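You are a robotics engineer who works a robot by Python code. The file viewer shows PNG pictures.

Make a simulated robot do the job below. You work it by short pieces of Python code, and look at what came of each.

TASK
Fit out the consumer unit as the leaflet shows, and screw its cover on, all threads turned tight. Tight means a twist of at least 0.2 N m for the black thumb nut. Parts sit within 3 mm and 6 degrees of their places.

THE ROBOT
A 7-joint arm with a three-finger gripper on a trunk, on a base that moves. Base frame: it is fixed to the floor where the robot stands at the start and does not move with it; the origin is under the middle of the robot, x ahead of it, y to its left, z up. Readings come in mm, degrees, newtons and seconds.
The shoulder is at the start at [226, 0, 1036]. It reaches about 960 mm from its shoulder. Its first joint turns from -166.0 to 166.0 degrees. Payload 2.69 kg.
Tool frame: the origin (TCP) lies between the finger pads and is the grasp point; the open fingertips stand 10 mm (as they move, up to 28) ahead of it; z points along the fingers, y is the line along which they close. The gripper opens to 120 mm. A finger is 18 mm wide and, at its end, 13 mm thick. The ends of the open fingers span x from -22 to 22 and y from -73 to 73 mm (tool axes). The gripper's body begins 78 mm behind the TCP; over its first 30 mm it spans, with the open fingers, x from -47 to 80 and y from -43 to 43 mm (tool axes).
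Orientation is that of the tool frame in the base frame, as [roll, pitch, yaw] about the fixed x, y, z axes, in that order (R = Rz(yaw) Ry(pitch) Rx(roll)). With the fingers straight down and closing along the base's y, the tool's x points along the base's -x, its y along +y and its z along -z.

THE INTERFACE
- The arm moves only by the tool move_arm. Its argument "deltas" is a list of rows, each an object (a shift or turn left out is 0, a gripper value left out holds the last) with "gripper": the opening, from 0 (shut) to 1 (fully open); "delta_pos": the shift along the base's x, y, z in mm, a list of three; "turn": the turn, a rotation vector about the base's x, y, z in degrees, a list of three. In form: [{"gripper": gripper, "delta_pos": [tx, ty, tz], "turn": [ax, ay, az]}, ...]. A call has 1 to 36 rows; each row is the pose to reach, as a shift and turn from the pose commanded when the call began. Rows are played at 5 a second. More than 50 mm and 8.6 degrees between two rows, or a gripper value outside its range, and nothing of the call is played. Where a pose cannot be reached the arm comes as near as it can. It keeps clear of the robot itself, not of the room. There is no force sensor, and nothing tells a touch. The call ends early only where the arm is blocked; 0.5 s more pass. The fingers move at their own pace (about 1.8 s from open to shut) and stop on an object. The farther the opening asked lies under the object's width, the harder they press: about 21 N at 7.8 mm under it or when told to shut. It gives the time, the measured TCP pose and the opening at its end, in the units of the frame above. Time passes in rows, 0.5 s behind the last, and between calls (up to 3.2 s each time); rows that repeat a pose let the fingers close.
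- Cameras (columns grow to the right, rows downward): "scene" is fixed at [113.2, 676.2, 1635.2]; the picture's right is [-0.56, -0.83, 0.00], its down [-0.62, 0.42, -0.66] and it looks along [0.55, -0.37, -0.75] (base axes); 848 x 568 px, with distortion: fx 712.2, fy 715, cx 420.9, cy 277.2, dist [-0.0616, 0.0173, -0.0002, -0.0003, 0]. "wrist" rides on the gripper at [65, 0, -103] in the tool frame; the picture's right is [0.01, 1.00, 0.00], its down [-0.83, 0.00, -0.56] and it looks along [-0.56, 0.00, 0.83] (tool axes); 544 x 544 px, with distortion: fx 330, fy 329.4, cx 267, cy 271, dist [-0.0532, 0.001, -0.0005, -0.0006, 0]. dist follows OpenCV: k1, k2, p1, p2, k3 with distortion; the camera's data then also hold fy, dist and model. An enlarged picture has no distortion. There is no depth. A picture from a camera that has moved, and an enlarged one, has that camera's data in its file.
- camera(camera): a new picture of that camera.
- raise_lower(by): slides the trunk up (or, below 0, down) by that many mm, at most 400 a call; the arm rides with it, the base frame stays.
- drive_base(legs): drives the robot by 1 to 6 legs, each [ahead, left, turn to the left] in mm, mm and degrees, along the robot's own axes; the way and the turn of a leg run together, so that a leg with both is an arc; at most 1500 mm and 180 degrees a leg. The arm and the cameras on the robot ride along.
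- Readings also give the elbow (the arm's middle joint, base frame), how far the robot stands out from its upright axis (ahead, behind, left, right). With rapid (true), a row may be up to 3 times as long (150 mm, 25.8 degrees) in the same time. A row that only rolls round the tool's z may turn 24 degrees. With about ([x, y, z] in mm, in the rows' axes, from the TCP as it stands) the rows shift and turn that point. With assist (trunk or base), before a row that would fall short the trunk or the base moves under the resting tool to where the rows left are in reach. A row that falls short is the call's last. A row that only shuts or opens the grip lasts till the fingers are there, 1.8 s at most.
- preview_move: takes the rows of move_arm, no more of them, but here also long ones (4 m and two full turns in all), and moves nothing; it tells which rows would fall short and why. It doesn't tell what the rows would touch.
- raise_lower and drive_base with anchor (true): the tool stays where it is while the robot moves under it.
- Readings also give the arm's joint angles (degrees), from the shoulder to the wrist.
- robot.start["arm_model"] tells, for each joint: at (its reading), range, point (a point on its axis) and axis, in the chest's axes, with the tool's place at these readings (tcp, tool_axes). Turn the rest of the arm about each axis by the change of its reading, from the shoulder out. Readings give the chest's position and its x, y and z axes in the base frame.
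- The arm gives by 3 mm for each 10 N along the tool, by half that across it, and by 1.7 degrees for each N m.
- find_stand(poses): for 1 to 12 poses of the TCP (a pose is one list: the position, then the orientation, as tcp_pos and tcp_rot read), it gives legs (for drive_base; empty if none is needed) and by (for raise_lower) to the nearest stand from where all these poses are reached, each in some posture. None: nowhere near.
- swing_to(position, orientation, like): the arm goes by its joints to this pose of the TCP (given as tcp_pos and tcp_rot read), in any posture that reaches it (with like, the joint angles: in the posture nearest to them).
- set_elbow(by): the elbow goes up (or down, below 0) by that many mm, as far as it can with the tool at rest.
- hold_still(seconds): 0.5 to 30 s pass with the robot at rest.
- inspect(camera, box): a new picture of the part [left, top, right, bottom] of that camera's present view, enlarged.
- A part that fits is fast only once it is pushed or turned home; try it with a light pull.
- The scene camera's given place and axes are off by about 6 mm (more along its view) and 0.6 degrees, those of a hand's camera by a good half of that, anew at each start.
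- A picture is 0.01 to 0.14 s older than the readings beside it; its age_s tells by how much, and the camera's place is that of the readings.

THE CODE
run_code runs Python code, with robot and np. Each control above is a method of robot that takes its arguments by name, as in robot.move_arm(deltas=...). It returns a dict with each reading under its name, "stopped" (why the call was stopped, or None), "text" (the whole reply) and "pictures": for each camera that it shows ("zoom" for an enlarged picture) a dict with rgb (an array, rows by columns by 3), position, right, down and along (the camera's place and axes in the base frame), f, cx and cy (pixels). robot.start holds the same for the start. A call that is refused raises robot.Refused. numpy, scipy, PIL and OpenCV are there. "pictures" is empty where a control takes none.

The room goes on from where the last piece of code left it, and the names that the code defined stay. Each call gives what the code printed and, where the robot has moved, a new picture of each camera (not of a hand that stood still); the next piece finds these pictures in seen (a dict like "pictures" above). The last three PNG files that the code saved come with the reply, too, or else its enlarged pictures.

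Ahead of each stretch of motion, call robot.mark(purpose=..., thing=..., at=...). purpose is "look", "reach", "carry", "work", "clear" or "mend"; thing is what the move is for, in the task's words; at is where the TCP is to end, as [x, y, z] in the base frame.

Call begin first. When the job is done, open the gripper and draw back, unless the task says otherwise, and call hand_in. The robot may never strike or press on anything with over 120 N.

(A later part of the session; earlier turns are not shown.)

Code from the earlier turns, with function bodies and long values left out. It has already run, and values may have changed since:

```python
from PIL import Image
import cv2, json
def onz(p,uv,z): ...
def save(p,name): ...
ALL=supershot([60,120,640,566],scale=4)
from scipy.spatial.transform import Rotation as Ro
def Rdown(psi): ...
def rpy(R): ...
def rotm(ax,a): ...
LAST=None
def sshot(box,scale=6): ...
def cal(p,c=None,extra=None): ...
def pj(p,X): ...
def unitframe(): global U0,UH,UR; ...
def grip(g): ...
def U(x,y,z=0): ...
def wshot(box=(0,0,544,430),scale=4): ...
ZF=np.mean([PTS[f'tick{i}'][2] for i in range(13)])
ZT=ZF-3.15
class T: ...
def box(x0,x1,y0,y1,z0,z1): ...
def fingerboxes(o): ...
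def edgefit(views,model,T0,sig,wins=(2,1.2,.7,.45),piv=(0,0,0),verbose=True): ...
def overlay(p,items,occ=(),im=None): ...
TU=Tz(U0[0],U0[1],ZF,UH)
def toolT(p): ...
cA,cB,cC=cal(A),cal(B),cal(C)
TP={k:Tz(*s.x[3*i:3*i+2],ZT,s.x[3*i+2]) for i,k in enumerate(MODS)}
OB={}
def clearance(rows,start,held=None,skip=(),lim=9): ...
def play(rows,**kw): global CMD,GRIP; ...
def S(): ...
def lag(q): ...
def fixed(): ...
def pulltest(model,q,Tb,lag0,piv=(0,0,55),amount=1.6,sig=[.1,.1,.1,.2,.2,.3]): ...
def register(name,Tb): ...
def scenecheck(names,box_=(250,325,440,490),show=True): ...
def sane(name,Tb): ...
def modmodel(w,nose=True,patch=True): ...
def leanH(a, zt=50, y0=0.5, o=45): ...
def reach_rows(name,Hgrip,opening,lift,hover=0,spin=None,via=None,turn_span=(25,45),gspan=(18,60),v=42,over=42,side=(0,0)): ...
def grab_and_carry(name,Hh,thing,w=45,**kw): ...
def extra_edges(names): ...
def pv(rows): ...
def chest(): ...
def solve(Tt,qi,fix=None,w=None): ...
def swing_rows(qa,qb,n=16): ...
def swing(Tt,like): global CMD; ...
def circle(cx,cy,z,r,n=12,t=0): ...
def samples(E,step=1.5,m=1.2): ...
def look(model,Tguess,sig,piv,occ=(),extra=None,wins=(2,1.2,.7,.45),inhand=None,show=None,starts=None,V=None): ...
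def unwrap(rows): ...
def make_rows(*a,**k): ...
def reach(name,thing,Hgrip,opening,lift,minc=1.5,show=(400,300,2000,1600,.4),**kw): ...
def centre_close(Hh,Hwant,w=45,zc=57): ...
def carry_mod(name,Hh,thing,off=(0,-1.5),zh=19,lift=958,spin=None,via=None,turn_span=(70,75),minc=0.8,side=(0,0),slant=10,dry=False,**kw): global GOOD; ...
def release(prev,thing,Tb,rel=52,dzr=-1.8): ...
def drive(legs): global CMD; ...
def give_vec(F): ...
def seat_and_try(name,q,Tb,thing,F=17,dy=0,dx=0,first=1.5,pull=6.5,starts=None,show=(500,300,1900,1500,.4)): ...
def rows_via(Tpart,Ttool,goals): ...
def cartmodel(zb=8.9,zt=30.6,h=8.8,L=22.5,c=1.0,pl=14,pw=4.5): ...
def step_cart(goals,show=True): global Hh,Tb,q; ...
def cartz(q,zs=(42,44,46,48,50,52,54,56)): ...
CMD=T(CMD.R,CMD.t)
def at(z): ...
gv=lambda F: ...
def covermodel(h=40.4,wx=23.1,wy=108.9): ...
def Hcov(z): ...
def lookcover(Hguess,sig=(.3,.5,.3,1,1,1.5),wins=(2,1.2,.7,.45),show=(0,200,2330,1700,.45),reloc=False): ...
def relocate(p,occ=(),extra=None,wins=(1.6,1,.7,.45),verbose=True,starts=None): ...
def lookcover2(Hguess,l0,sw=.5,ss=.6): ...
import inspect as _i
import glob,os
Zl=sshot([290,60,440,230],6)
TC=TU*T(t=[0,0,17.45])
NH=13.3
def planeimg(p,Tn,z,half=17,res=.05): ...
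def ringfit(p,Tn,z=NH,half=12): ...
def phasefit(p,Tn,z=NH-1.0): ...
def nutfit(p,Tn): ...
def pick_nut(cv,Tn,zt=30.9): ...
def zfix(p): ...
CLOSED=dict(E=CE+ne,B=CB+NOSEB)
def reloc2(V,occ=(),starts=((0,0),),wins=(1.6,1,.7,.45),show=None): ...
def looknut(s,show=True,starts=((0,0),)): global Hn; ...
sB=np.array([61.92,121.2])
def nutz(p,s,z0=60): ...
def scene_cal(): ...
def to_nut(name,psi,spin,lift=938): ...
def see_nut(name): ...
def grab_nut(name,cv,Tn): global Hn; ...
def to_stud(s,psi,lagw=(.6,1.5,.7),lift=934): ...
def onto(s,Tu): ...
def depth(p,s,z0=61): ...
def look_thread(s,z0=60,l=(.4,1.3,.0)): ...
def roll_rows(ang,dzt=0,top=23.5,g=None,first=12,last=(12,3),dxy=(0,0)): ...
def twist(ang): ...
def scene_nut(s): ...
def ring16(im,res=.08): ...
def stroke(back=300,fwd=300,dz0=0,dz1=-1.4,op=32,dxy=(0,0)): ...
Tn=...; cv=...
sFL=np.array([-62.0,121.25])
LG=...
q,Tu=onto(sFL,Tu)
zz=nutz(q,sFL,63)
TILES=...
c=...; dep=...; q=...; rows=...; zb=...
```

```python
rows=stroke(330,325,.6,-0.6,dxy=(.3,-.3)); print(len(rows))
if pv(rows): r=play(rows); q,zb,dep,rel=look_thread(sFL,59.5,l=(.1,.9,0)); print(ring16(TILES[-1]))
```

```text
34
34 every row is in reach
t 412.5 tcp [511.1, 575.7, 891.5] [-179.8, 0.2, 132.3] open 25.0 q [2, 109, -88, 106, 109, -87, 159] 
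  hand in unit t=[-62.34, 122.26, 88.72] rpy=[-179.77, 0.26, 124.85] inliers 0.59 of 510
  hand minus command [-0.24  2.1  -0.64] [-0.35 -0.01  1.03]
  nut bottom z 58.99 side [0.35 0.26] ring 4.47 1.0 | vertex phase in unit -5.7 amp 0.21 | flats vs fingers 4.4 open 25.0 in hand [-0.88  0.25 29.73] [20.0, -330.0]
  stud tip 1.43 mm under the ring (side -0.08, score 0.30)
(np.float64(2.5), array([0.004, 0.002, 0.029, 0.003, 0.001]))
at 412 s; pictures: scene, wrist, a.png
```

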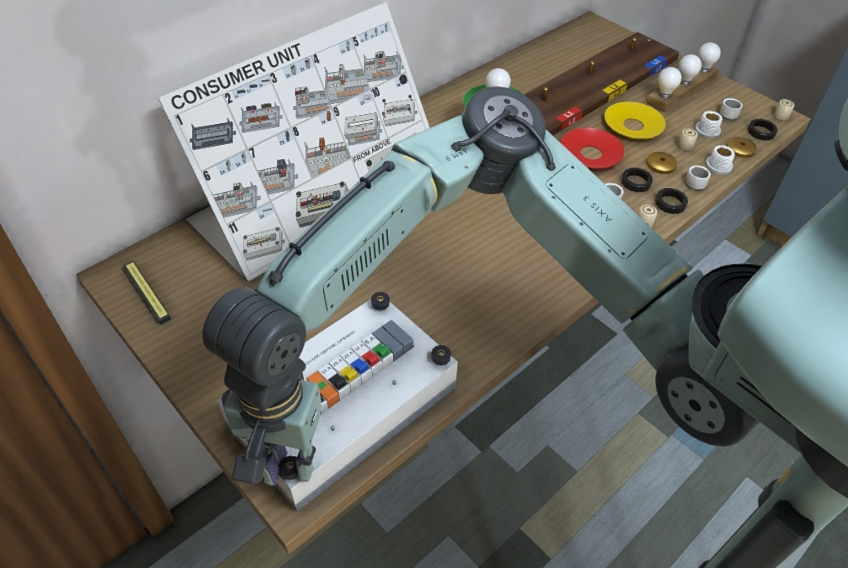

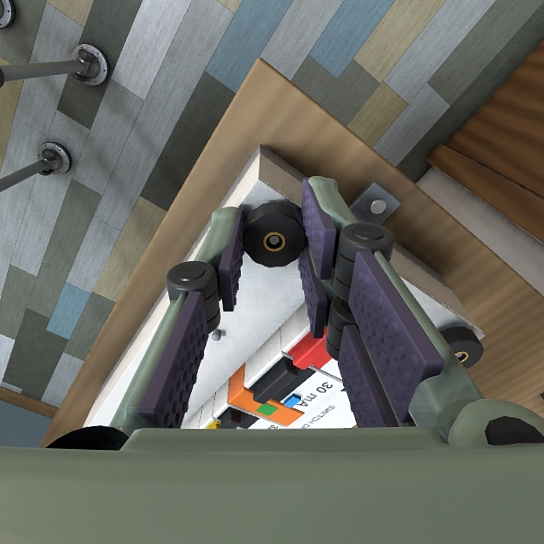

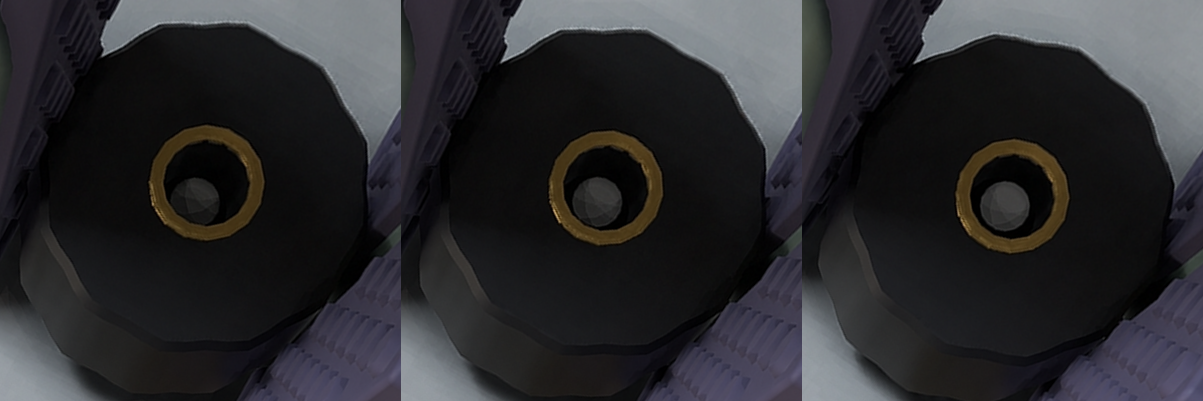

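```python
r=twist(10); q,zb,dep,rel=look_thread(sFL,59.5,l=(.1,.9,0)); print(ring16(TILES[-1]))
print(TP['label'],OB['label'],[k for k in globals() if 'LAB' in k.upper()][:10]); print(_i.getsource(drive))
```

```text
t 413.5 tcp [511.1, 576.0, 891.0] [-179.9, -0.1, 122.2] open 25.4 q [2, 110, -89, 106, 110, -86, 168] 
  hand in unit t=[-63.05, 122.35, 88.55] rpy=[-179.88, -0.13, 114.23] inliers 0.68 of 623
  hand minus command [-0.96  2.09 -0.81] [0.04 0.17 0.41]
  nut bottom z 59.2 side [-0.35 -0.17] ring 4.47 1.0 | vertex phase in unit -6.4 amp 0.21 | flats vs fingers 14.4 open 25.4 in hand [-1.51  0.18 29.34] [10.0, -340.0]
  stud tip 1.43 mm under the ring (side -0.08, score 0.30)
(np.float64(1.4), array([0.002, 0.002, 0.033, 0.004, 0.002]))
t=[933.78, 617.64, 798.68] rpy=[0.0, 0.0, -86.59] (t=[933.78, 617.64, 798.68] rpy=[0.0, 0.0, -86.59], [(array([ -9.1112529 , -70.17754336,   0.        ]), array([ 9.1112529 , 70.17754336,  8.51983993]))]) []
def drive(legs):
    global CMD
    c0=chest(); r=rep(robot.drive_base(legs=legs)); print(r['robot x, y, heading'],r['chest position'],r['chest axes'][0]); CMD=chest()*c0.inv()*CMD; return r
at 413 s; pictures: scene, wrist, a.png
```

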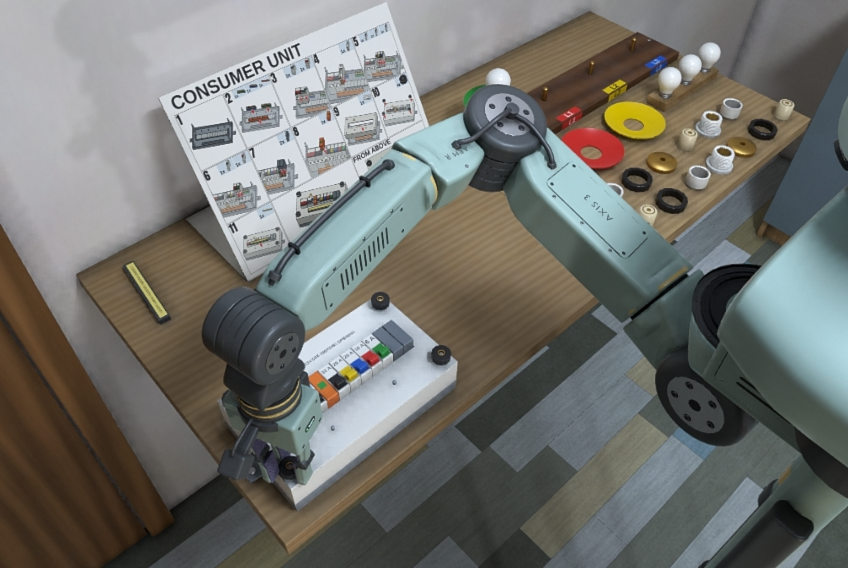

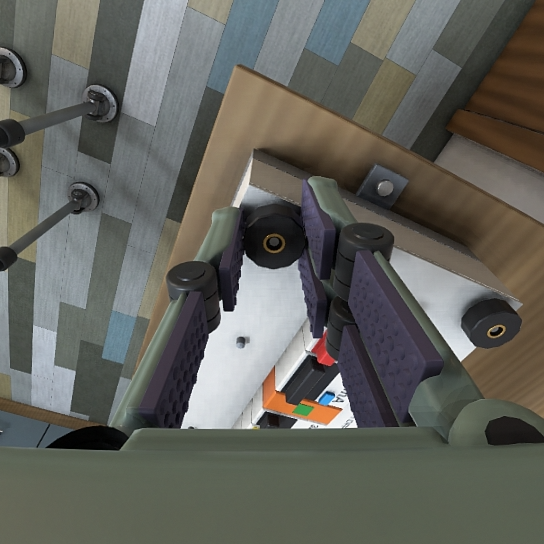

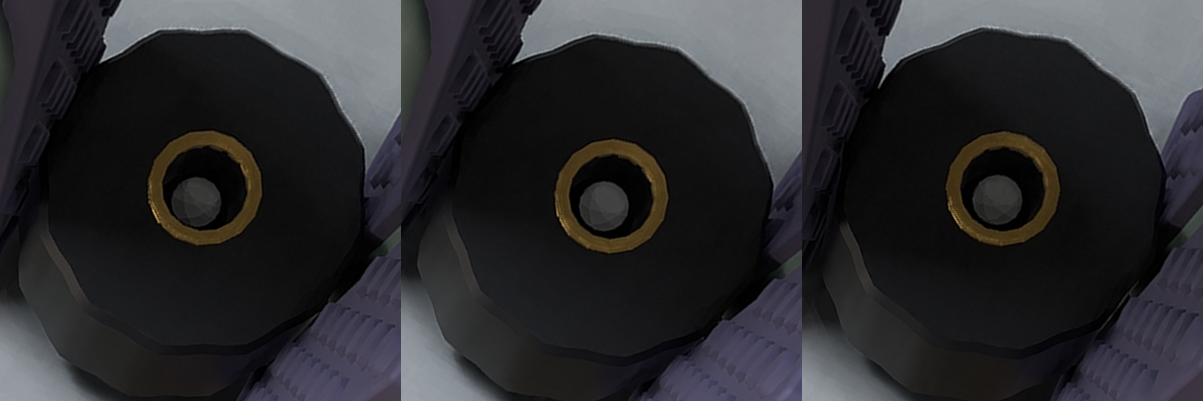

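```python
fs=sorted(glob.glob('pics/*'),key=os.path.getmtime); print(len(fs),fs[:3],fs[-3:])
im=Image.open(fs[-1]) if fs[-1].endswith('png') else None
if im: print(im.size,im.info)
```

```text
5780 ['pics/1779_zoom.png', 'pics/1115_zoom.png', 'pics/669_zoom.json'] ['pics/2916_zoom.json', 'pics/564_zoom.json', 'pics/123_zoom.png']
(544, 544) {}
at 413 s; pictures: none, as the robot has not moved
```

```python
import json
js={int(os.path.basename(f).split('_')[0]):f for f in glob.glob('pics/*_zoom.json')}
k0=max(js); print(open(js[k0]).read()[:600])
ringBL=U(sB[0],sB[1],ZF+73); found=[]
for k in sorted(js):
    if k<1750: continue
    d=json.load(open(js[k])); d=d.get('camera',d) if isinstance(d.get('camera',None),dict) else d
    try:
        p_={kk:np.array(d[kk],float) for kk in ('position','right','down','along')}; p_.update(f=d['f'],cx=d['cx'],cy=d['cy'])
    except Exception as e: print('keys',list(d)); break
    if np.linalg.norm(p_['position']-ringBL)<145:
        u=pj(p_,ringBL)[0]
        if (u>70).all() and (u<474).all(): found.append((k,p_,u)); print(k,p_['position'].round(1),round(p_['f']),u.round())
```

```text
{"position": [476.8, 630.1, 993.9], "right": [0.843, 0.5378, -0.0045], "down": [0.4495, -0.6999, 0.555], "along": [0.2954, -0.4699, -0.8318], "f": 1194.8, "cx": -520.3, "cy": -78.3, "age_s": 0.111}
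2017 [ 655.7  654.5 1003. ] 1320 [268. 135.]
2040 [654.8 653.4 999.5] 1320 [272. 136.]
2063 [654.7 653.3 999.6] 1320 [272. 136.]
2087 [605.9 651.5 999.4] 1320 [265. 154.]
2111 [605.  651.2 994.6] 1320 [278. 177.]
2136 [617.7 655.9 993.7] 1320 [260. 179.]
2158 [617.7 655.4 994.7] 1320 [258. 169.]
2181 [615.2 657.9 993.6] 1320 [269. 220.]
2203 [615.2 657.9 993.6] 1320 [269. 220.]
2211 [615.2 657.9 993.6] 1984 [277. 305.]
2212 [615.2 657.9 993.6] 1984 [247. 305.]
2213 [615.2 657.9 993.6] 1984 [277. 275.]
2214 [615.2 657.9 993.6] 1984 [247. 275.]
at 413 s; pictures: none, as the robot has not moved
```

```python
tl=[]
for k,p_,u in found:
    if k not in (2111,2136,2158,2181,2203,2211): continue
    p_=dict(p_,rgb=np.array(Image.open(js[k].replace('.json','.png')).convert('RGB')),cam='wrist'); p_=cal(p_)
    c,r_,ok=ringfit(p_,TU*T(t=[sB[0],sB[1],59.5])); Tn=TU*T(t=[sB[0]+c[0],sB[1]+c[1],59.5]); ph,amp,x=phasefit(p_,Tn)
    t_=planeimg(p_,Tn,NH,16,.08)[0]; print(k,'12:',round(ph,1),round(amp,2),'16:',ring16(t_),end=' '); depth(p_,sB+c,59.5); tl.append(t_)
save(np.hstack(tl[-3:]),'a.png')
```

```text
2111 12: 2.8 0.22 16: (np.float64(3.1), array([0.003, 0.005, 0.031, 0.   , 0.001]))   stud tip 4.01 mm under the ring (side 0.16, score 0.20)
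2136 12: -7.3 0.21 16: (np.float64(7.9), array([0.003, 0.003, 0.031, 0.003, 0.003]))   stud tip 3.32 mm under the ring (side 0.16, score 0.21)
2158 12: -7.3 0.21 16: (np.float64(-6.7), array([0.001, 0.003, 0.033, 0.002, 0.002]))   stud tip 2.57 mm under the ring (side 0.16, score 0.16)
2181 12: -6.4 0.21 16: (np.float64(8.6), array([0.003, 0.001, 0.033, 0.002, 0.003]))   stud tip 1.59 mm under the ring (side -0.08, score 0.22)
2203 12: -6.4 0.21 16: (np.float64(8.7), array([0.003, 0.002, 0.033, 0.004, 0.004]))   stud tip 1.52 mm under the ring (side -0.08, score 0.22)
2211 12: -6.4 0.21 16: (np.float64(8.8), array([0.002, 0.001, 0.032, 0.002, 0.001]))   stud tip 2.07 mm under the ring (side 0.16, score 0.20)
at 413 s; pictures: a.png
```

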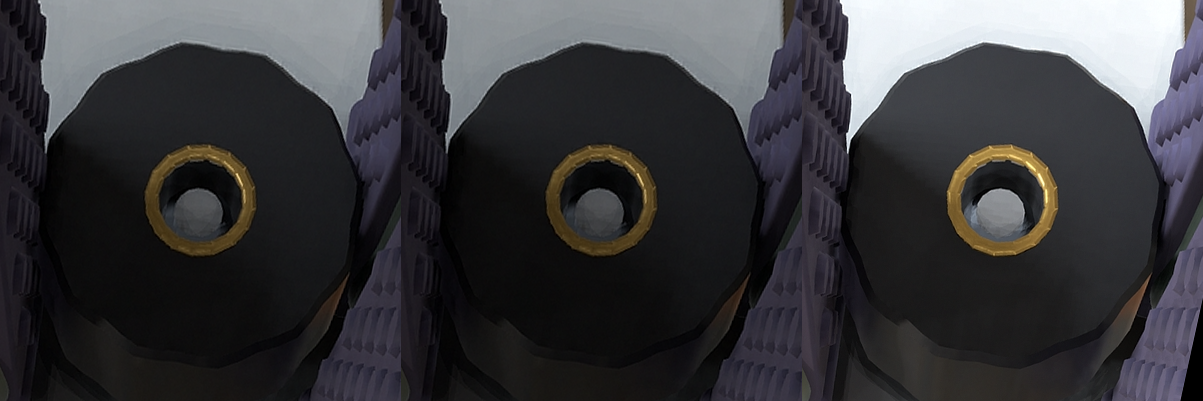

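```python
Lc=TP['label'].t; Tpick=T(Rdown(183.4),Lc+[0,0,29.5]); Tplace=T(Rdown(278.18),U(-50,0,ZF+87.5))
for name,Tt in (('pick',Tpick),('place',Tplace)):
    qq,e=solve(Tt,np.array([5,100,-88,70,100,-90,60.])); print(name,qq.round(0),round(e,2))
ps=[list(t_.t)+list(rpy(t_.R)) for t_ in (Tpick,T(Tpick.R,Tpick.t+[0,0,70]),Tplace,T(Tplace.R,Tplace.t+[0,0,50]))]
print(robot.find_stand(poses=[[float(x) for x in p_] for p_ in ps])['text'])
rows=make_rows([CMD.t+[0,0,60],Tpick.t+[0,0,100],Tpick.t],Tpick.R,40,start=S(),turn_span=(24,20),spin=61.4)
print(robot.preview_move(deltas=rows)['text'][:900])
print({k:v for k,v in LAST.items() if k in('robot x, y, heading','chest position','stands out','trunk travel left (down, up)')})
Zl=sshot([110,250,190,335],6); save(cv2.resize(Zl['rgb'],None,fx=1.6,fy=1.6,interpolation=cv2.INTER_CUBIC),'a.png')
```

```text
Traceback (most recent call last):
  File "code167", line 3, in <module>
    qq,e=solve(Tt,np.array([5,100,-88,70,100,-90,60.])); print(name,qq.round(0),round(e,2))
         ~~~~~^^^^^^^^^^^^^^^^^^^^^^^^^^^^^^^^^^^^^^^^^
  File "code65", line 9, in solve
    s=least_squares(f,np.array(qi,float)); return s.x,np.abs(s.fun[:6]).max()
  File "code65", line 7, in f
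    p,R,_,_=fkj(q); r=np.r_[p-Tc.t,Ro.from_matrix(R@Tc.R.T).as_rotvec()*200]
            ~~~^^^
  File "code8", line 10, in fkj
    Ri=rotm(AX[i],np.radians(q[i]-q0[i]))
                                  ~~^^^
KeyError: 0
at 413 s; pictures: none, as the robot has not moved
```

```python
q0=np.array(robot.start['arm_model']['at'],float)
print(solve(CMD,np.array(LAST['joint angles'])))
Lc=TP['label'].t; Tpick=T(Rdown(183.4),Lc+[0,0,29.5]); Tplace=T(Rdown(278.18),U(-50,0,ZF+87.5))
for name,Tt in (('pick',Tpick),('place',Tplace)):
    qq,e=solve(Tt,np.array([5,100,-88,70,100,-90,60.])); print(name,qq.round(0),round(e,2))
ps=[list(t_.t)+list(rpy(t_.R)) for t_ in (Tpick,T(Tpick.R,Tpick.t+[0,0,70]),Tplace,T(Tplace.R,Tplace.t+[0,0,50]))]
print(robot.find_stand(poses=[[float(x) for x in p_] for p_ in ps])['text'])
rows=make_rows([CMD.t+[0,0,60],Tpick.t+[0,0,100],Tpick.t],Tpick.R,40,start=S(),turn_span=(24,20),spin=61.4)
print(robot.preview_move(deltas=rows)['text'][:900])
print({k:v for k,v in LAST.items() if k in('robot x, y, heading','chest position','stands out','trunk travel left (down, up)')})
Zl=sshot([110,250,190,335],6); save(cv2.resize(Zl['rgb'],None,fx=1.6,fy=1.6,interpolation=cv2.INTER_CUBIC),'a.png')
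```

```text
Traceback (most recent call last):
  File "code168", line 2, in <module>
    print(solve(CMD,np.array(LAST['joint angles'])))
          ~~~~~^^^^^^^^^^^^^^^^^^^^^^^^^^^^^^^^^^^^
  File "code65", line 9, in solve
    s=least_squares(f,np.array(qi,float)); return s.x,np.abs(s.fun[:6]).max()
  File "code65", line 7, in f
    p,R,_,_=fkj(q); r=np.r_[p-Tc.t,Ro.from_matrix(R@Tc.R.T).as_rotvec()*200]
            ~~~^^^
  File "code8", line 12, in fkj
    p=R@TC+t; pts=np.array(pts); axs=np.array(axs)
      ~^~~
ValueError: matmul: Input operand 1 does not have enough dimensions (has 0, gufunc core with signature (n?,k),(k,m?)->(n?,m?) requires 1)
at 413 s; pictures: none, as the robot has not moved
```

```python
TCOV=TC; TC=np.array(robot.start['arm_model']['tcp'],float)
print(solve(CMD,np.array(LAST['joint angles'])))
Lc=TP['label'].t; Tpick=T(Rdown(183.4),Lc+[0,0,29.5]); Tplace=T(Rdown(278.18),U(-50,0,ZF+87.5))
for name,Tt in (('pick',Tpick),('place',Tplace)):
    qq,e=solve(Tt,np.array([5,100,-88,70,100,-90,60.])); print(name,qq.round(0),round(e,2))
ps=[list(t_.t)+list(rpy(t_.R)) for t_ in (Tpick,T(Tpick.R,Tpick.t+[0,0,70]),Tplace,T(Tplace.R,Tplace.t+[0,0,50]))]
print(robot.find_stand(poses=[[float(x) for x in p_] for p_ in ps])['text'])
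rows=make_rows([CMD.t+[0,0,60],Tpick.t+[0,0,100],Tpick.t],Tpick.R,40,start=S(),turn_span=(24,20),spin=61.4)
print(robot.preview_move(deltas=rows)['text'][:900])
print({k:v for k,v in LAST.items() if k in('robot x, y, heading','chest position','stands out','trunk travel left (down, up)')})
Zl=sshot([110,250,190,335],6); save(cv2.resize(Zl['rgb'],None,fx=1.6,fy=1.6,interpolation=cv2.INTER_CUBIC),'a.png')
```

```text
(array([  2.19837979, 110.40010123, -88.59288728, 106.50117808,
       109.98064274, -85.57906567, 168.56211421]), np.float64(1.859854016490574e-05))
pick [-22.  94. -95.  11.  95. -82.  37.] 33.75
place [ 21.  97. -76. 122. 103. -98.  11.] 0.0
legs: [[300.0, 0.0, 0.0]]
by: 0.0
would fall short: row 11, 12, 13, 14, 15, 16, 17 (row 11: the arm is stretched; short by 36.0 mm and 5.0 degrees; no clear posture reaches the last pose from here; it does with the base 200.0 mm ahead and 0.0 to the left; with assist the robot looks for a place from which the rows are in reach)
{'trunk travel left (down, up)': [-591.0, 22.0], 'robot x, y, heading': [49.7, 134.0, 6.9], 'stands out': [633.0, 306.0, 465.0, 306.0], 'chest position': [175.8, 152.4, 1015.9]}
at 413 s; pictures: scene, wrist, a.png
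```

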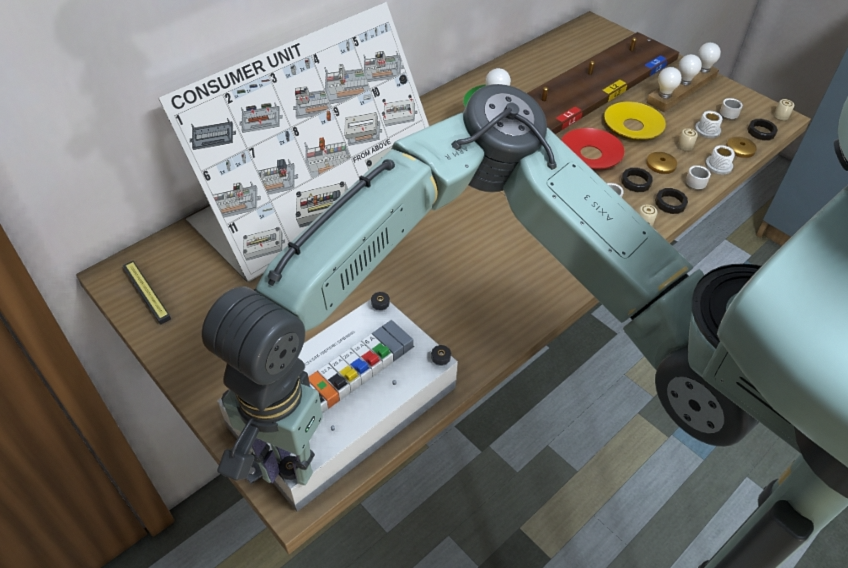

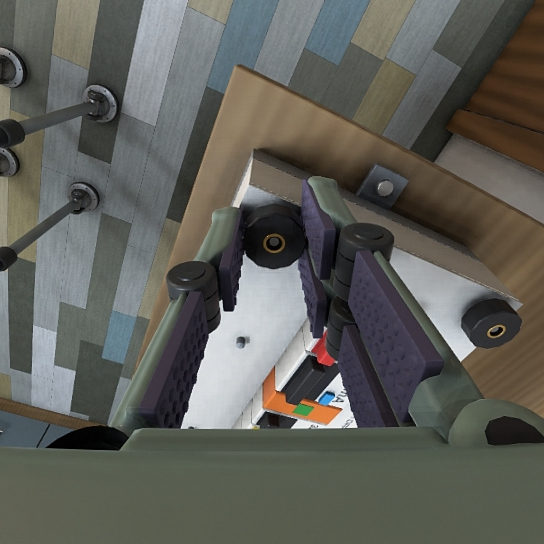

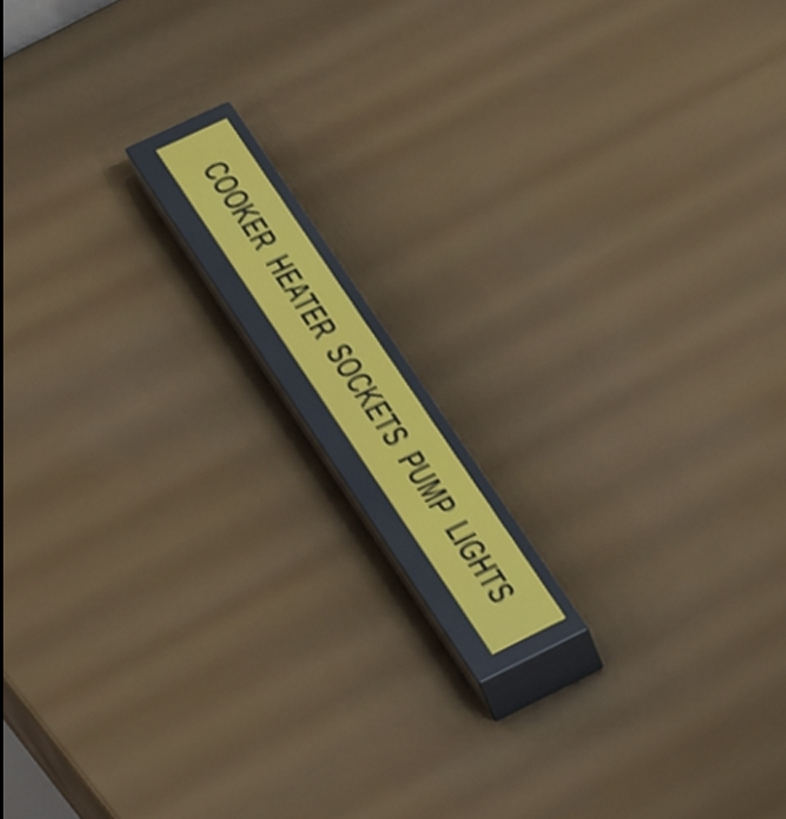

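```python
OB['nFL']=(TU*T(t=[-62,121,57.85]),OB['nBR'][1]); OB['nBL']=(OB['nBL'][0],OB['nBR'][1]); OB['nFR']=(OB['nFR'][0],OB['nBR'][1])
robot.mark(purpose='clear',thing='black thumb nut',at=(CMD.t+[0,0,55]).tolist())
r=grip(36)
rows=make_rows([CMD.t+[0,0,30],CMD.t+[25,0,58]],rotm([0,0,1],np.radians(16))@CMD.R,None,start=S(),turn_span=(18,0),rad=15,v1=6)
c=clearance(rows,S(),skip=('unit',),lim=12)
if pv(rows) and all(v[0]>2.5 for v in c.values()):
    r=play(rows)
    robot.mark(purpose='reach',thing='label strip',at=Tpick.t.round(1).tolist())
    r=drive([[115,-10,0]])
    Tg=T(Tpick.R,Tpick.t+[0,0,32])
    rows=make_rows([np.r_[Tg.t[:2]-[30,3],CMD.t[2]-25],Tg.t],Tg.R,38,start=S(),turn_span=(0,30),rad=50,v1=3)
    c=clearance(rows,S(),skip=('unit',),lim=25)
    if pv(rows) and all(v[0]>10 for v in c.values()):
        r=play(rows); V=wshot((0,0,544,430),4); save(cv2.resize(V['rgb'][:,600:1750],None,fx=.6,fy=.6,interpolation=cv2.INTER_AREA),'a.png')
```

```text
t 414.0 tcp [513.0, 574.3, 891.1] [-179.9, 0.1, 121.9] open 35.8 q [2, 110, -89, 106, 110, -86, 168] 
5 rows, near: {'main': (5.6, 0), 'cover': (6.9, 0), 'nFL': (4.6, 0)}
5 every row is in reach
t 415.5 tcp [537.8, 576.6, 950.5] [-179.9, -0.1, 137.8] open 35.8 q [3, 111, -82, 100, 112, -94, 148] 
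t 417.0 tcp [653.9, 579.9, 950.1] [-179.9, -0.1, 137.8] open 35.8 q [3, 111, -82, 100, 112, -94, 148] 
[164.5, 139.7, 7.1] [290.5, 154.6, 1016.5] [0.993, 0.118, -0.0003]
11 rows, near: {}
11 every row is in reach
t 420.2 tcp [933.9, 620.9, 859.5] [-179.8, -0.1, -177.0] open 37.5 q [-18, 97, -90, 30, 93, -96, 52]
at 420 s; pictures: scene, wrist, a.png
```

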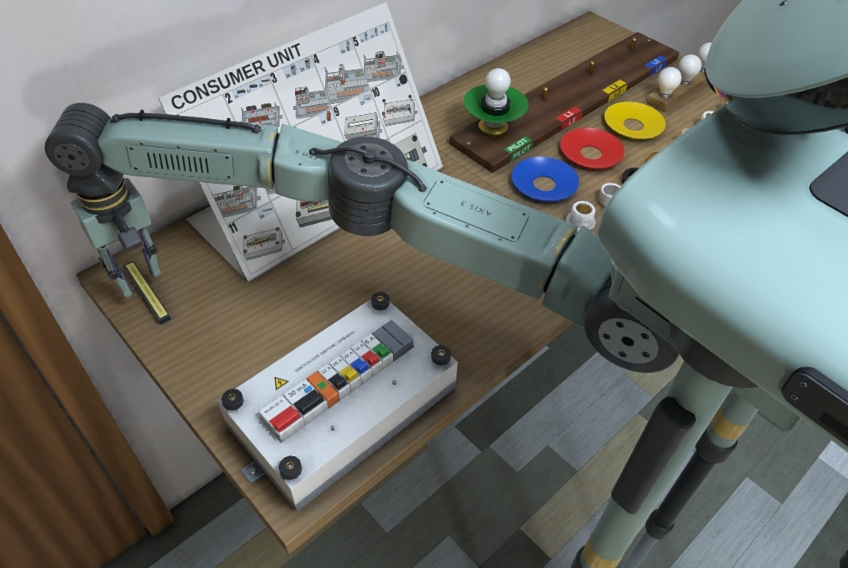

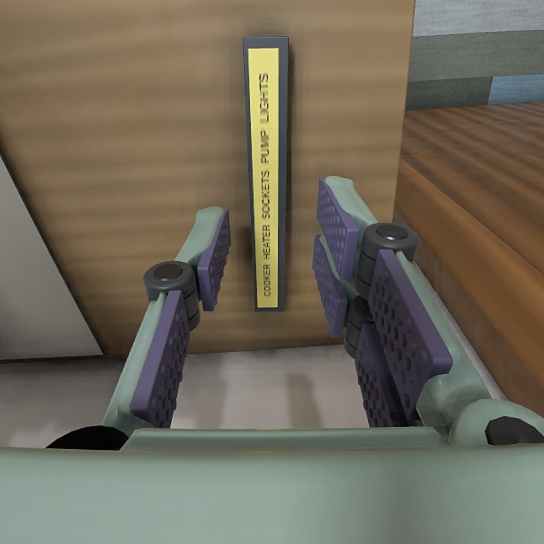

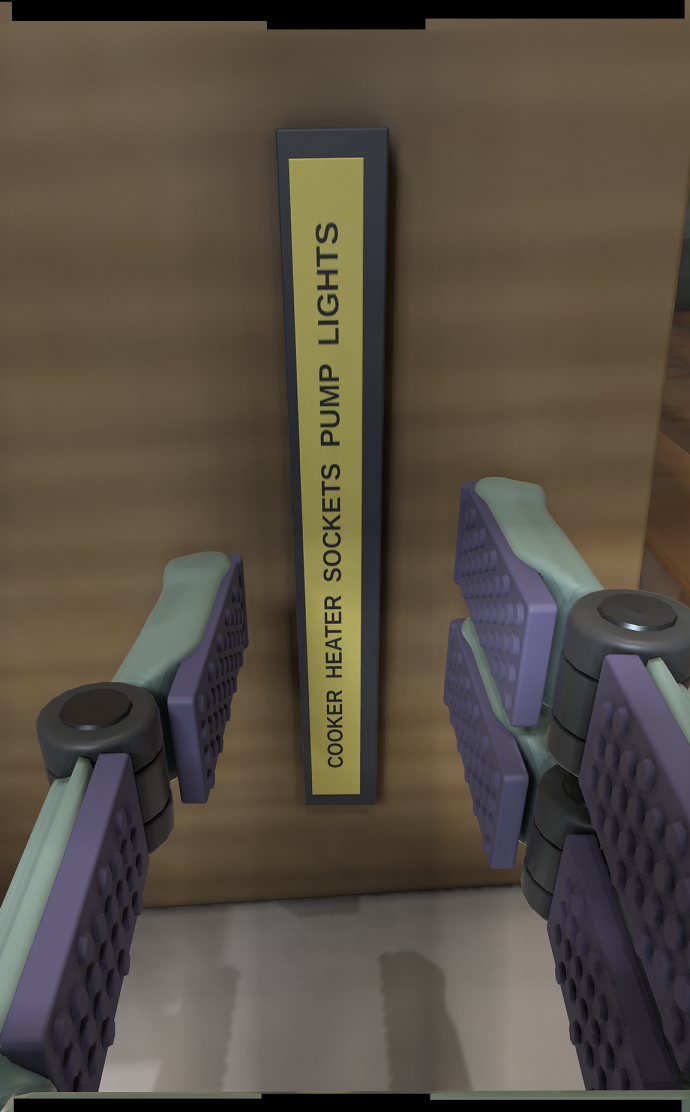

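```python
cv=cal(V)
Tl=TP['label']
im,a=planeimg(cv,Tl,8.5,78,.1); save(im[:,600:960].transpose(1,0,2).copy(),'a.png')
# leaflet plan view from stored scene mosaics
TLf=OB['leaflet'][0]*T(np.array([[1,0,0],[0,0,-1],[0,1,0.]]))
for nm,p_ in (('cA',cA),('cC',cC),('ALL',cal(ALL))):
    print(nm,pj(p_,TLf(np.array([[350,45,0.]]))),p_['rgb'].shape)
ks=[k for k in sorted(js) if k>1750 and (lambda d:abs(d['position'][0]-840)<25 and abs(d['position'][1]-70)<25)(json.load(open(js[k])))]; print(ks)
print([f for f in glob.glob('pics/*') if 'zoom' not in f][:10])
```

```text
cA [[1822.67240117 -169.03714393]] (1323, 1552, 3)
cC [[420.75042886  35.67671485]] (1320, 1718, 3)
ALL [[1404.854235    172.89389271]] (1806, 2359, 3)
[2592, 2593, 2594, 2595, 2596, 2597, 2598, 2599, 2600, 2606, 2607, 2608, 2609, 2610, 2611, 2612, 2613, 2614]
['pics/001_scene.png', 'pics/2072_scene.json', 'pics/421_wrist.json', 'pics/2166_wrist.png', 'pics/1664_scene.json', 'pics/284_wrist.png', 'pics/1140_scene.png', 'pics/1065_wrist.json', 'pics/878_scene.json', 'pics/1325_scene.json']
at 420 s; pictures: a.png
```

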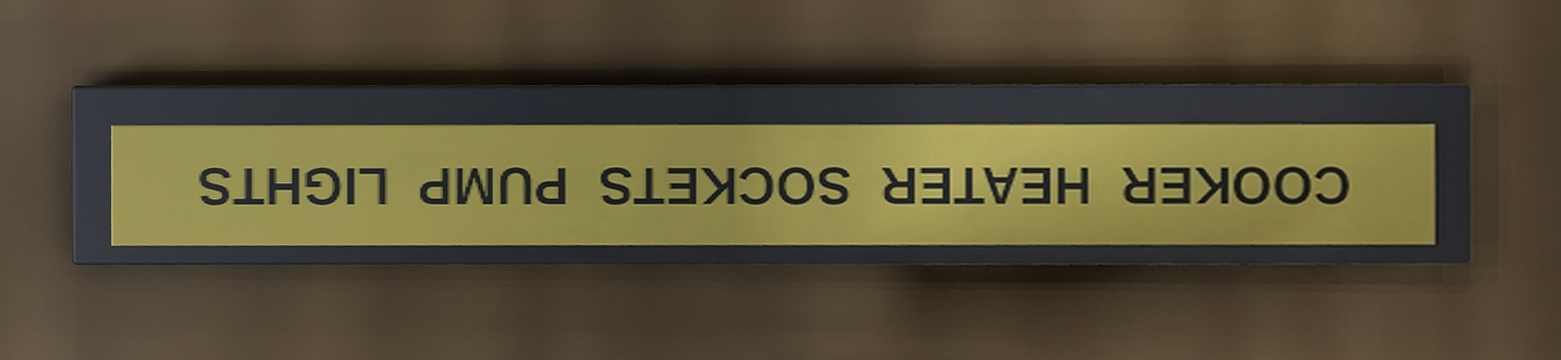

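```python
def loadpic(f):
    d=json.load(open(f)); p_={kk:np.array(d[kk],float) for kk in ('position','right','down','along')}; p_.update(f=d['f'],cx=d['cx'],cy=d['cy'],rgb=np.array(Image.open(f.replace('.json','.png')).convert('RGB'))); return p_
wf=[f for f in glob.glob('pics/*_wrist.json') if 2585<int(os.path.basename(f).split('_')[0])<2625]; print(wf)
def leafimg(ps,x0,x1,y0,y1,res):
    X,Y=np.meshgrid(np.arange(x0,x1,res),np.arange(y1,y0,-res)); P=TLf(np.c_[X.ravel(),Y.ravel(),np.zeros(X.size)]); out=np.zeros(X.shape+(3,),np.uint8); best=np.full(X.shape,1e9)
    for p_ in ps:
        u=pj(p_,P).astype(np.float32); h_,w_=p_['rgb'].shape[:2]; ux,uy=u[:,0].reshape(X.shape),u[:,1].reshape(X.shape)
        dd=np.maximum(abs(ux-w_/2)/w_,abs(uy-h_/2)/h_); m=(dd<.5)&(dd<best)
        out[m]=cv2.remap(p_['rgb'],ux,uy,cv2.INTER_CUBIC)[m]; best[m]=dd[m]
    return out
Lw=leafimg([cal(dict(loadpic(js[k]),cam='wrist')) for k in range(2592,2601)],270,415,0,100,.12); save(Lw,'a.png')
sk=[k for k in sorted(js) if 1900<k<2000 and abs(json.load(open(js[k]))['position'][2]-1635)<5]; print(sk)
Lsn=leafimg([cal(sshot([355,125,445,205],6))],270,415,0,100,.12); save(Lsn,'b.png')
print(Image.open('leaf.png').size,Image.open('l1.png').size,Image.open('l3.png').size)
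```

```text
['pics/2587_wrist.json', 'pics/2590_wrist.json', 'pics/2603_wrist.json']
[1901, 1902, 1903, 1905, 1906, 1907, 1908, 1909, 1927, 1928, 1929, 1930, 1931, 1932]
(2000, 1900) (1800, 700) (1900, 1320)
at 420 s; pictures: a.png, b.png
```

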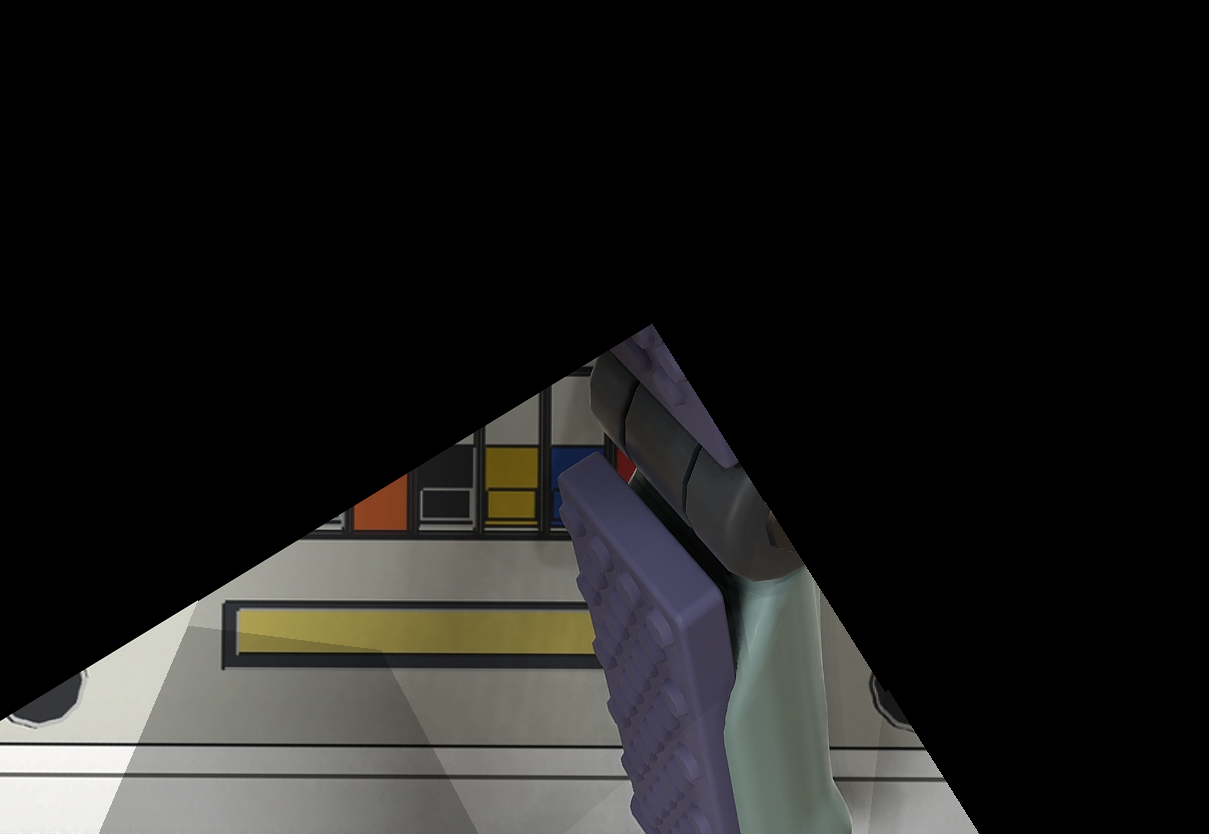

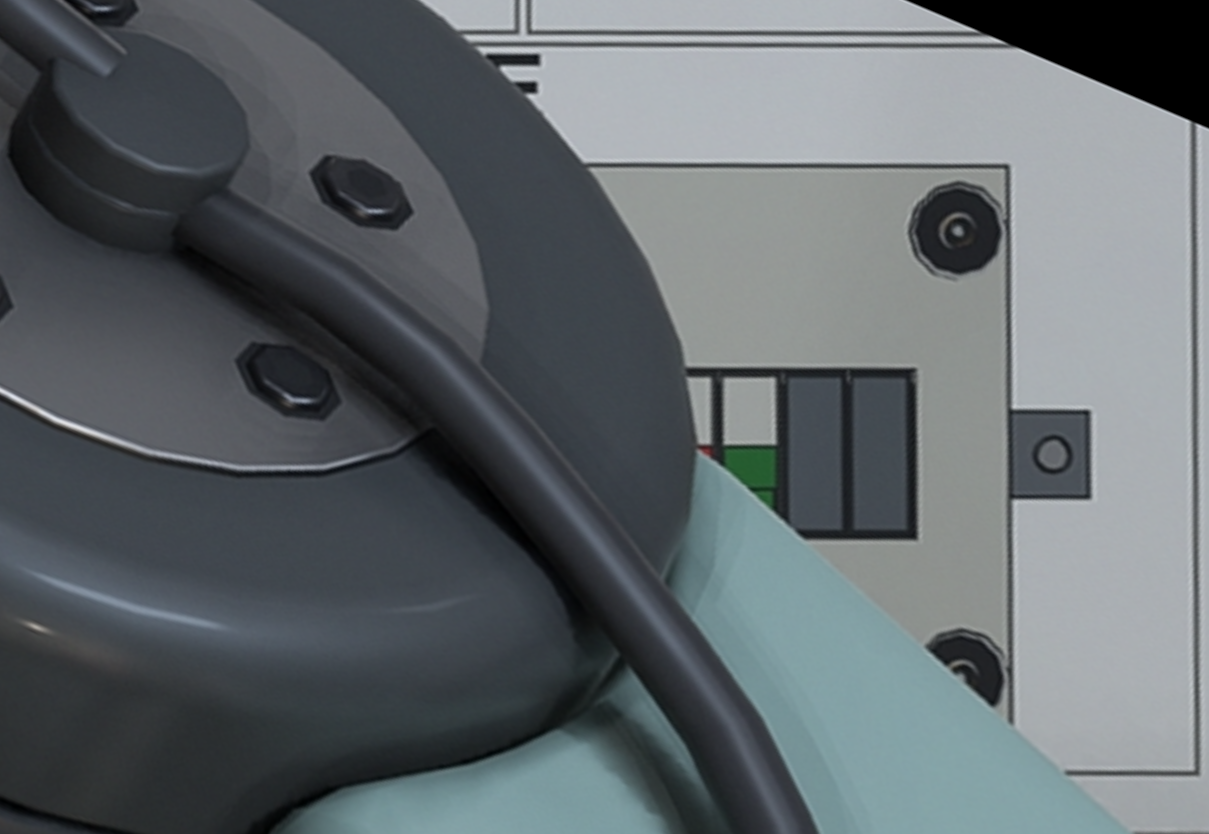

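```python
def rect(x0,x1,y0,y1,z):
    P=[(x0,y0,z),(x1,y0,z),(x1,y1,z),(x0,y1,z)]; return [(P[i],P[(i+1)%4],0) for i in range(4)]
LH=8.3
LAB=dict(B=[box(-8.8,8.8,-69.8,69.8,0,LH-.3)],E=rect(-8.95,8.95,-69.95,69.95,LH-.2)+rect(-5,7,-66.2,66.2,LH+.2))
fo=[(toolT(cv),fingerboxes(V['open']))]
Tl2=edgefit([(cv,fo)],LAB,Tl*T(t=[-.5,-.9,0]),(.05,.05,.6,1,1,1.0),(1.2,.7,.45),(0,0,LH)); print('world',Tl2,'\nin hand',toolT(cv).inv()*Tl2); lag(cv)
data,rr=edgefit.last; ei=data[0][5]; print([(int(e_),round(float(np.median(rr[0][ei==e_])),2)) for e_ in np.unique(ei)])
# height of the strip from the scene view of its near end
zl=cal(Zl)
for h in (7.5,8,8.5,9):
    print(h,(Tl2.inv()(onz(zl,np.array([[481,684],[586,629]])/1.6,ZT+h))).round(1).tolist(),(Tl2.inv()(onz(zl,np.array([[497,719],[602,667]])/1.6,ZT))).round(1).tolist())
```

```text
fit [(386, 386, 0.02)] corr [-0.01  0.    0.06 -0.08  0.09  0.26]
world t=[932.94, 618.17, 798.94] rpy=[-0.01, 0.0, -86.52] 
in hand t=[0.69, -2.26, 60.14] rpy=[-179.95, -0.18, -90.44]
  hand minus command [-0.22  3.01 -1.11] [-0.18  0.05 -0.37]
[(0, -0.0), (1, -0.04), (2, 0.02), (3, -0.06), (4, 0.09), (5, -0.0), (6, 0.1), (7, 0.0)]
7.5 [[-8.1, -67.6, 7.2], [9.2, -67.2, 7.2]] [[-8.1, -68.8, -0.3], [9.1, -68.9, -0.3]]
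8 [[-8.2, -68.1, 7.7], [9.2, -67.6, 7.7]] [[-8.1, -68.8, -0.3], [9.1, -68.9, -0.3]]
8.5 [[-8.2, -68.5, 8.2], [9.1, -68.1, 8.2]] [[-8.1, -68.8, -0.3], [9.1, -68.9, -0.3]]
9 [[-8.3, -69.0, 8.7], [9.0, -68.5, 8.7]] [[-8.1, -68.8, -0.3], [9.1, -68.9, -0.3]]
at 420 s; pictures: none, as the robot has not moved
```

```python
Hg=T(np.array([[0,-1,0],[-1,0,0],[0,0,-1.]]),[0,-.3,29.5]); print(rpy(Hg.R))
Tgoal=Tl2*Hg.inv(); d=Tgoal.t-cv['tcp']; dyaw=np.degrees(Ro.from_matrix(Tgoal.R@cv['R'].T).as_rotvec())[2]; print(d.round(2),round(dyaw,2))
rows=make_rows([CMD.t+[d[0],d[1],d[2]*.5],CMD.t+d],rotm([0,0,1],np.radians(dyaw))@CMD.R,28,start=S(),v=13,v0=4,v1=2,rad=8,turn_span=(0,14),grip_span=(0,8))
if pv(rows):
    r=play(rows); r=grip(0)
    V=wshot((0,0,544,430),4); cv=cal(V); fo=[(toolT(cv),fingerboxes(V['open']))]
    Tl3=edgefit([(cv,fo)],LAB,toolT(cv)*Hg,(.3,.3,.6,.6,1,1.0),(1.2,.7,.45),(0,0,LH)); Hl=toolT(cv).inv()*Tl3; print('world',Tl3,'\nin hand',Hl); lag(cv)
    im=overlay(cv,[(LAB,Tl3,(255,0,255))],fo); save(cv2.resize(im[0:1600,750:1600],None,fx=.55,fy=.55,interpolation=cv2.INTER_AREA),'a.png')
```

```text
[180.   0. -90.]
[ -0.63  -2.18 -30.63] 0.44
4 every row is in reach
t 421.6 tcp [934.2, 619.1, 828.8] [-179.9, -0.3, -176.5] open 27.5 q [-16, 94, -91, 34, 93, -93, 53] 
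t 422.9 tcp [932.6, 618.9, 829.7] [-179.9, -0.3, -176.5] open 17.9 q [-16, 94, -91, 34, 93, -93, 53] 
  fit [(332, 332, 0.01)] corr [ 0.08  0.01 -0.03 -0.01  0.71 -0.59]
world t=[933.46, 618.19, 799.67] rpy=[-0.25, -0.01, -86.53] 
in hand t=[-0.72, -0.29, 30.09] rpy=[-179.92, -0.01, -89.97]
  hand minus command [-0.25  2.99  0.22] [-0.03  0.33 -0.34]
at 423 s; pictures: scene, wrist, a.png
```

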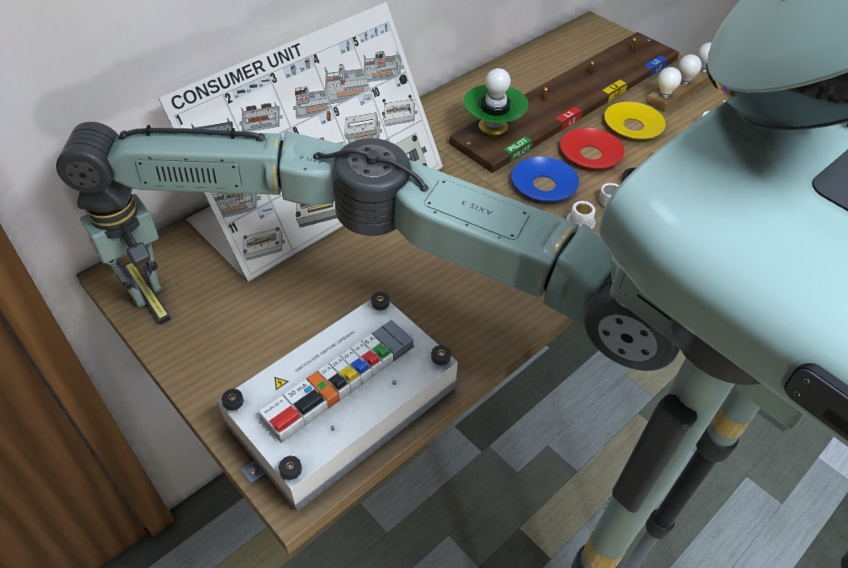

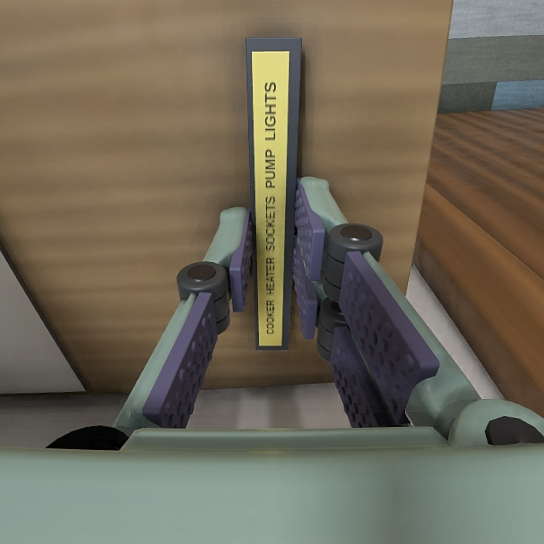

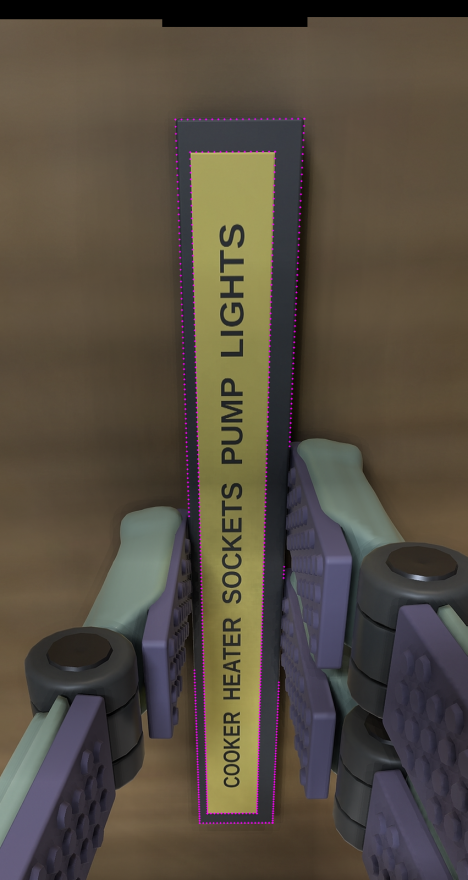

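```python
CMD=T(rotm([0,0,1],np.radians(-.25))@CMD.R,CMD.t+[-.2,2.7,0])
OB.pop('label',None)
TLg=TU*T(t=[-50,0,57.85]); Th=T(t=[0,0,12])*TLg*Hl.inv(); Tg=T(Rdown(np.degrees(np.arctan2(Th.R[1,0],Th.R[0,0]))),Th.t-[.3,1.2,.3])
print(Tg)
rows=make_rows([CMD.t+[0,0,50],CMD.t+[-110,-35,122],np.r_[Tg.t[:2],950],Tg.t],Tg.R,None,start=S(),turn_span=(70,45),rad=30,v1=2)
c=clearance(rows,S(),(Hl,LAB['B']),skip=('unit',),lim=20)
if pv(rows) and all(v[0]>4 for v in c.values()):
    robot.mark(purpose='carry',thing='label strip',at=(TLg*Hl.inv()).t.round(1).tolist())
    r=play(rows)
    def looklab(show=True):
        global Hl
        V=wshot((0,0,544,430),4); d=(V['tcp']-CMD.t-LG)@UR
        nuts=[OB[k] for k in('nBL','nBR','nFL','nFR')]
        q=reloc2(V,[(toolT(cal(V))*Hl,[box(-10,10,-71,71,0,9)])]+nuts,starts=((0,0),(d[0],d[1]),(1.2,0),(-1.2,0),(0,1.2),(0,-1.2)))
        fo=[(toolT(q),fingerboxes(V['open']))]
        Tl_=edgefit([(q,fo)],LAB,toolT(q)*Hl,(.4,.3,.5,.4,.6,.8),(1.2,.7,.45),(0,0,LH)); Hl=toolT(q).inv()*Tl_
        print('label vs place',TLg.inv()*Tl_,'\nin hand',Hl)
        if show:
            im=overlay(q,[(CLOSED,TU,(0,255,255))],fo+[(Tl_,LAB['B'])]+nuts); im=overlay(q,[(LAB,Tl_,(255,0,255))],fo,im); save(cv2.resize(im[0:1850,200:1900],None,fx=.5,fy=.5,interpolation=cv2.INTER_AREA),'a.png')
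            Z=sshot([290,350,430,470],6); save(Z['rgb'],'b.png')
        return q,Tl_
    LG=np.array([.3,1.2,.3]); q,Tl_=looklab()
```

```text
t=[541.88, 455.9, 901.47] rpy=[180.0, 0.0, -81.79]
18 rows, near: {'yellow': (6.2, 17), 'black': (6.2, 17), 'blue': (10.0, 17), 'cart': (12.4, 17), 'cover': (6.0, 17), 'main': (16.8, 17), 'rcd': (16.4, 17), 'red': (15.8, 17), 'green': (15.5, 17), 'blank2': (15.7, 17), 'surge': (15.8, 17)}
18 every row is in reach
t 427.3 tcp [543.1, 456.0, 901.5] [179.8, 0.0, -81.8] open 17.9 q [14, 102, -73, 134, 110, -94, 31] 
  hand in unit t=[-50.2, -2.4, 97.91] rpy=[179.93, 0.11, -90.03] inliers 0.71 of 933
  hand minus command [ 0.63 -0.49 -1.73] [ 0.1   0.09 -0.05]
  fit [(333, 333, 0.0)] corr [ 0.22 -0.01 -0.04  0.01 -0.11 -0.14]
label vs place t=[0.06, -1.7, 9.82] rpy=[0.41, 0.07, -0.09] 
in hand t=[-0.65, -0.3, 30.24] rpy=[-179.71, 0.0, -89.93]
at 427 s; pictures: scene, wrist, a.png, b.png
```

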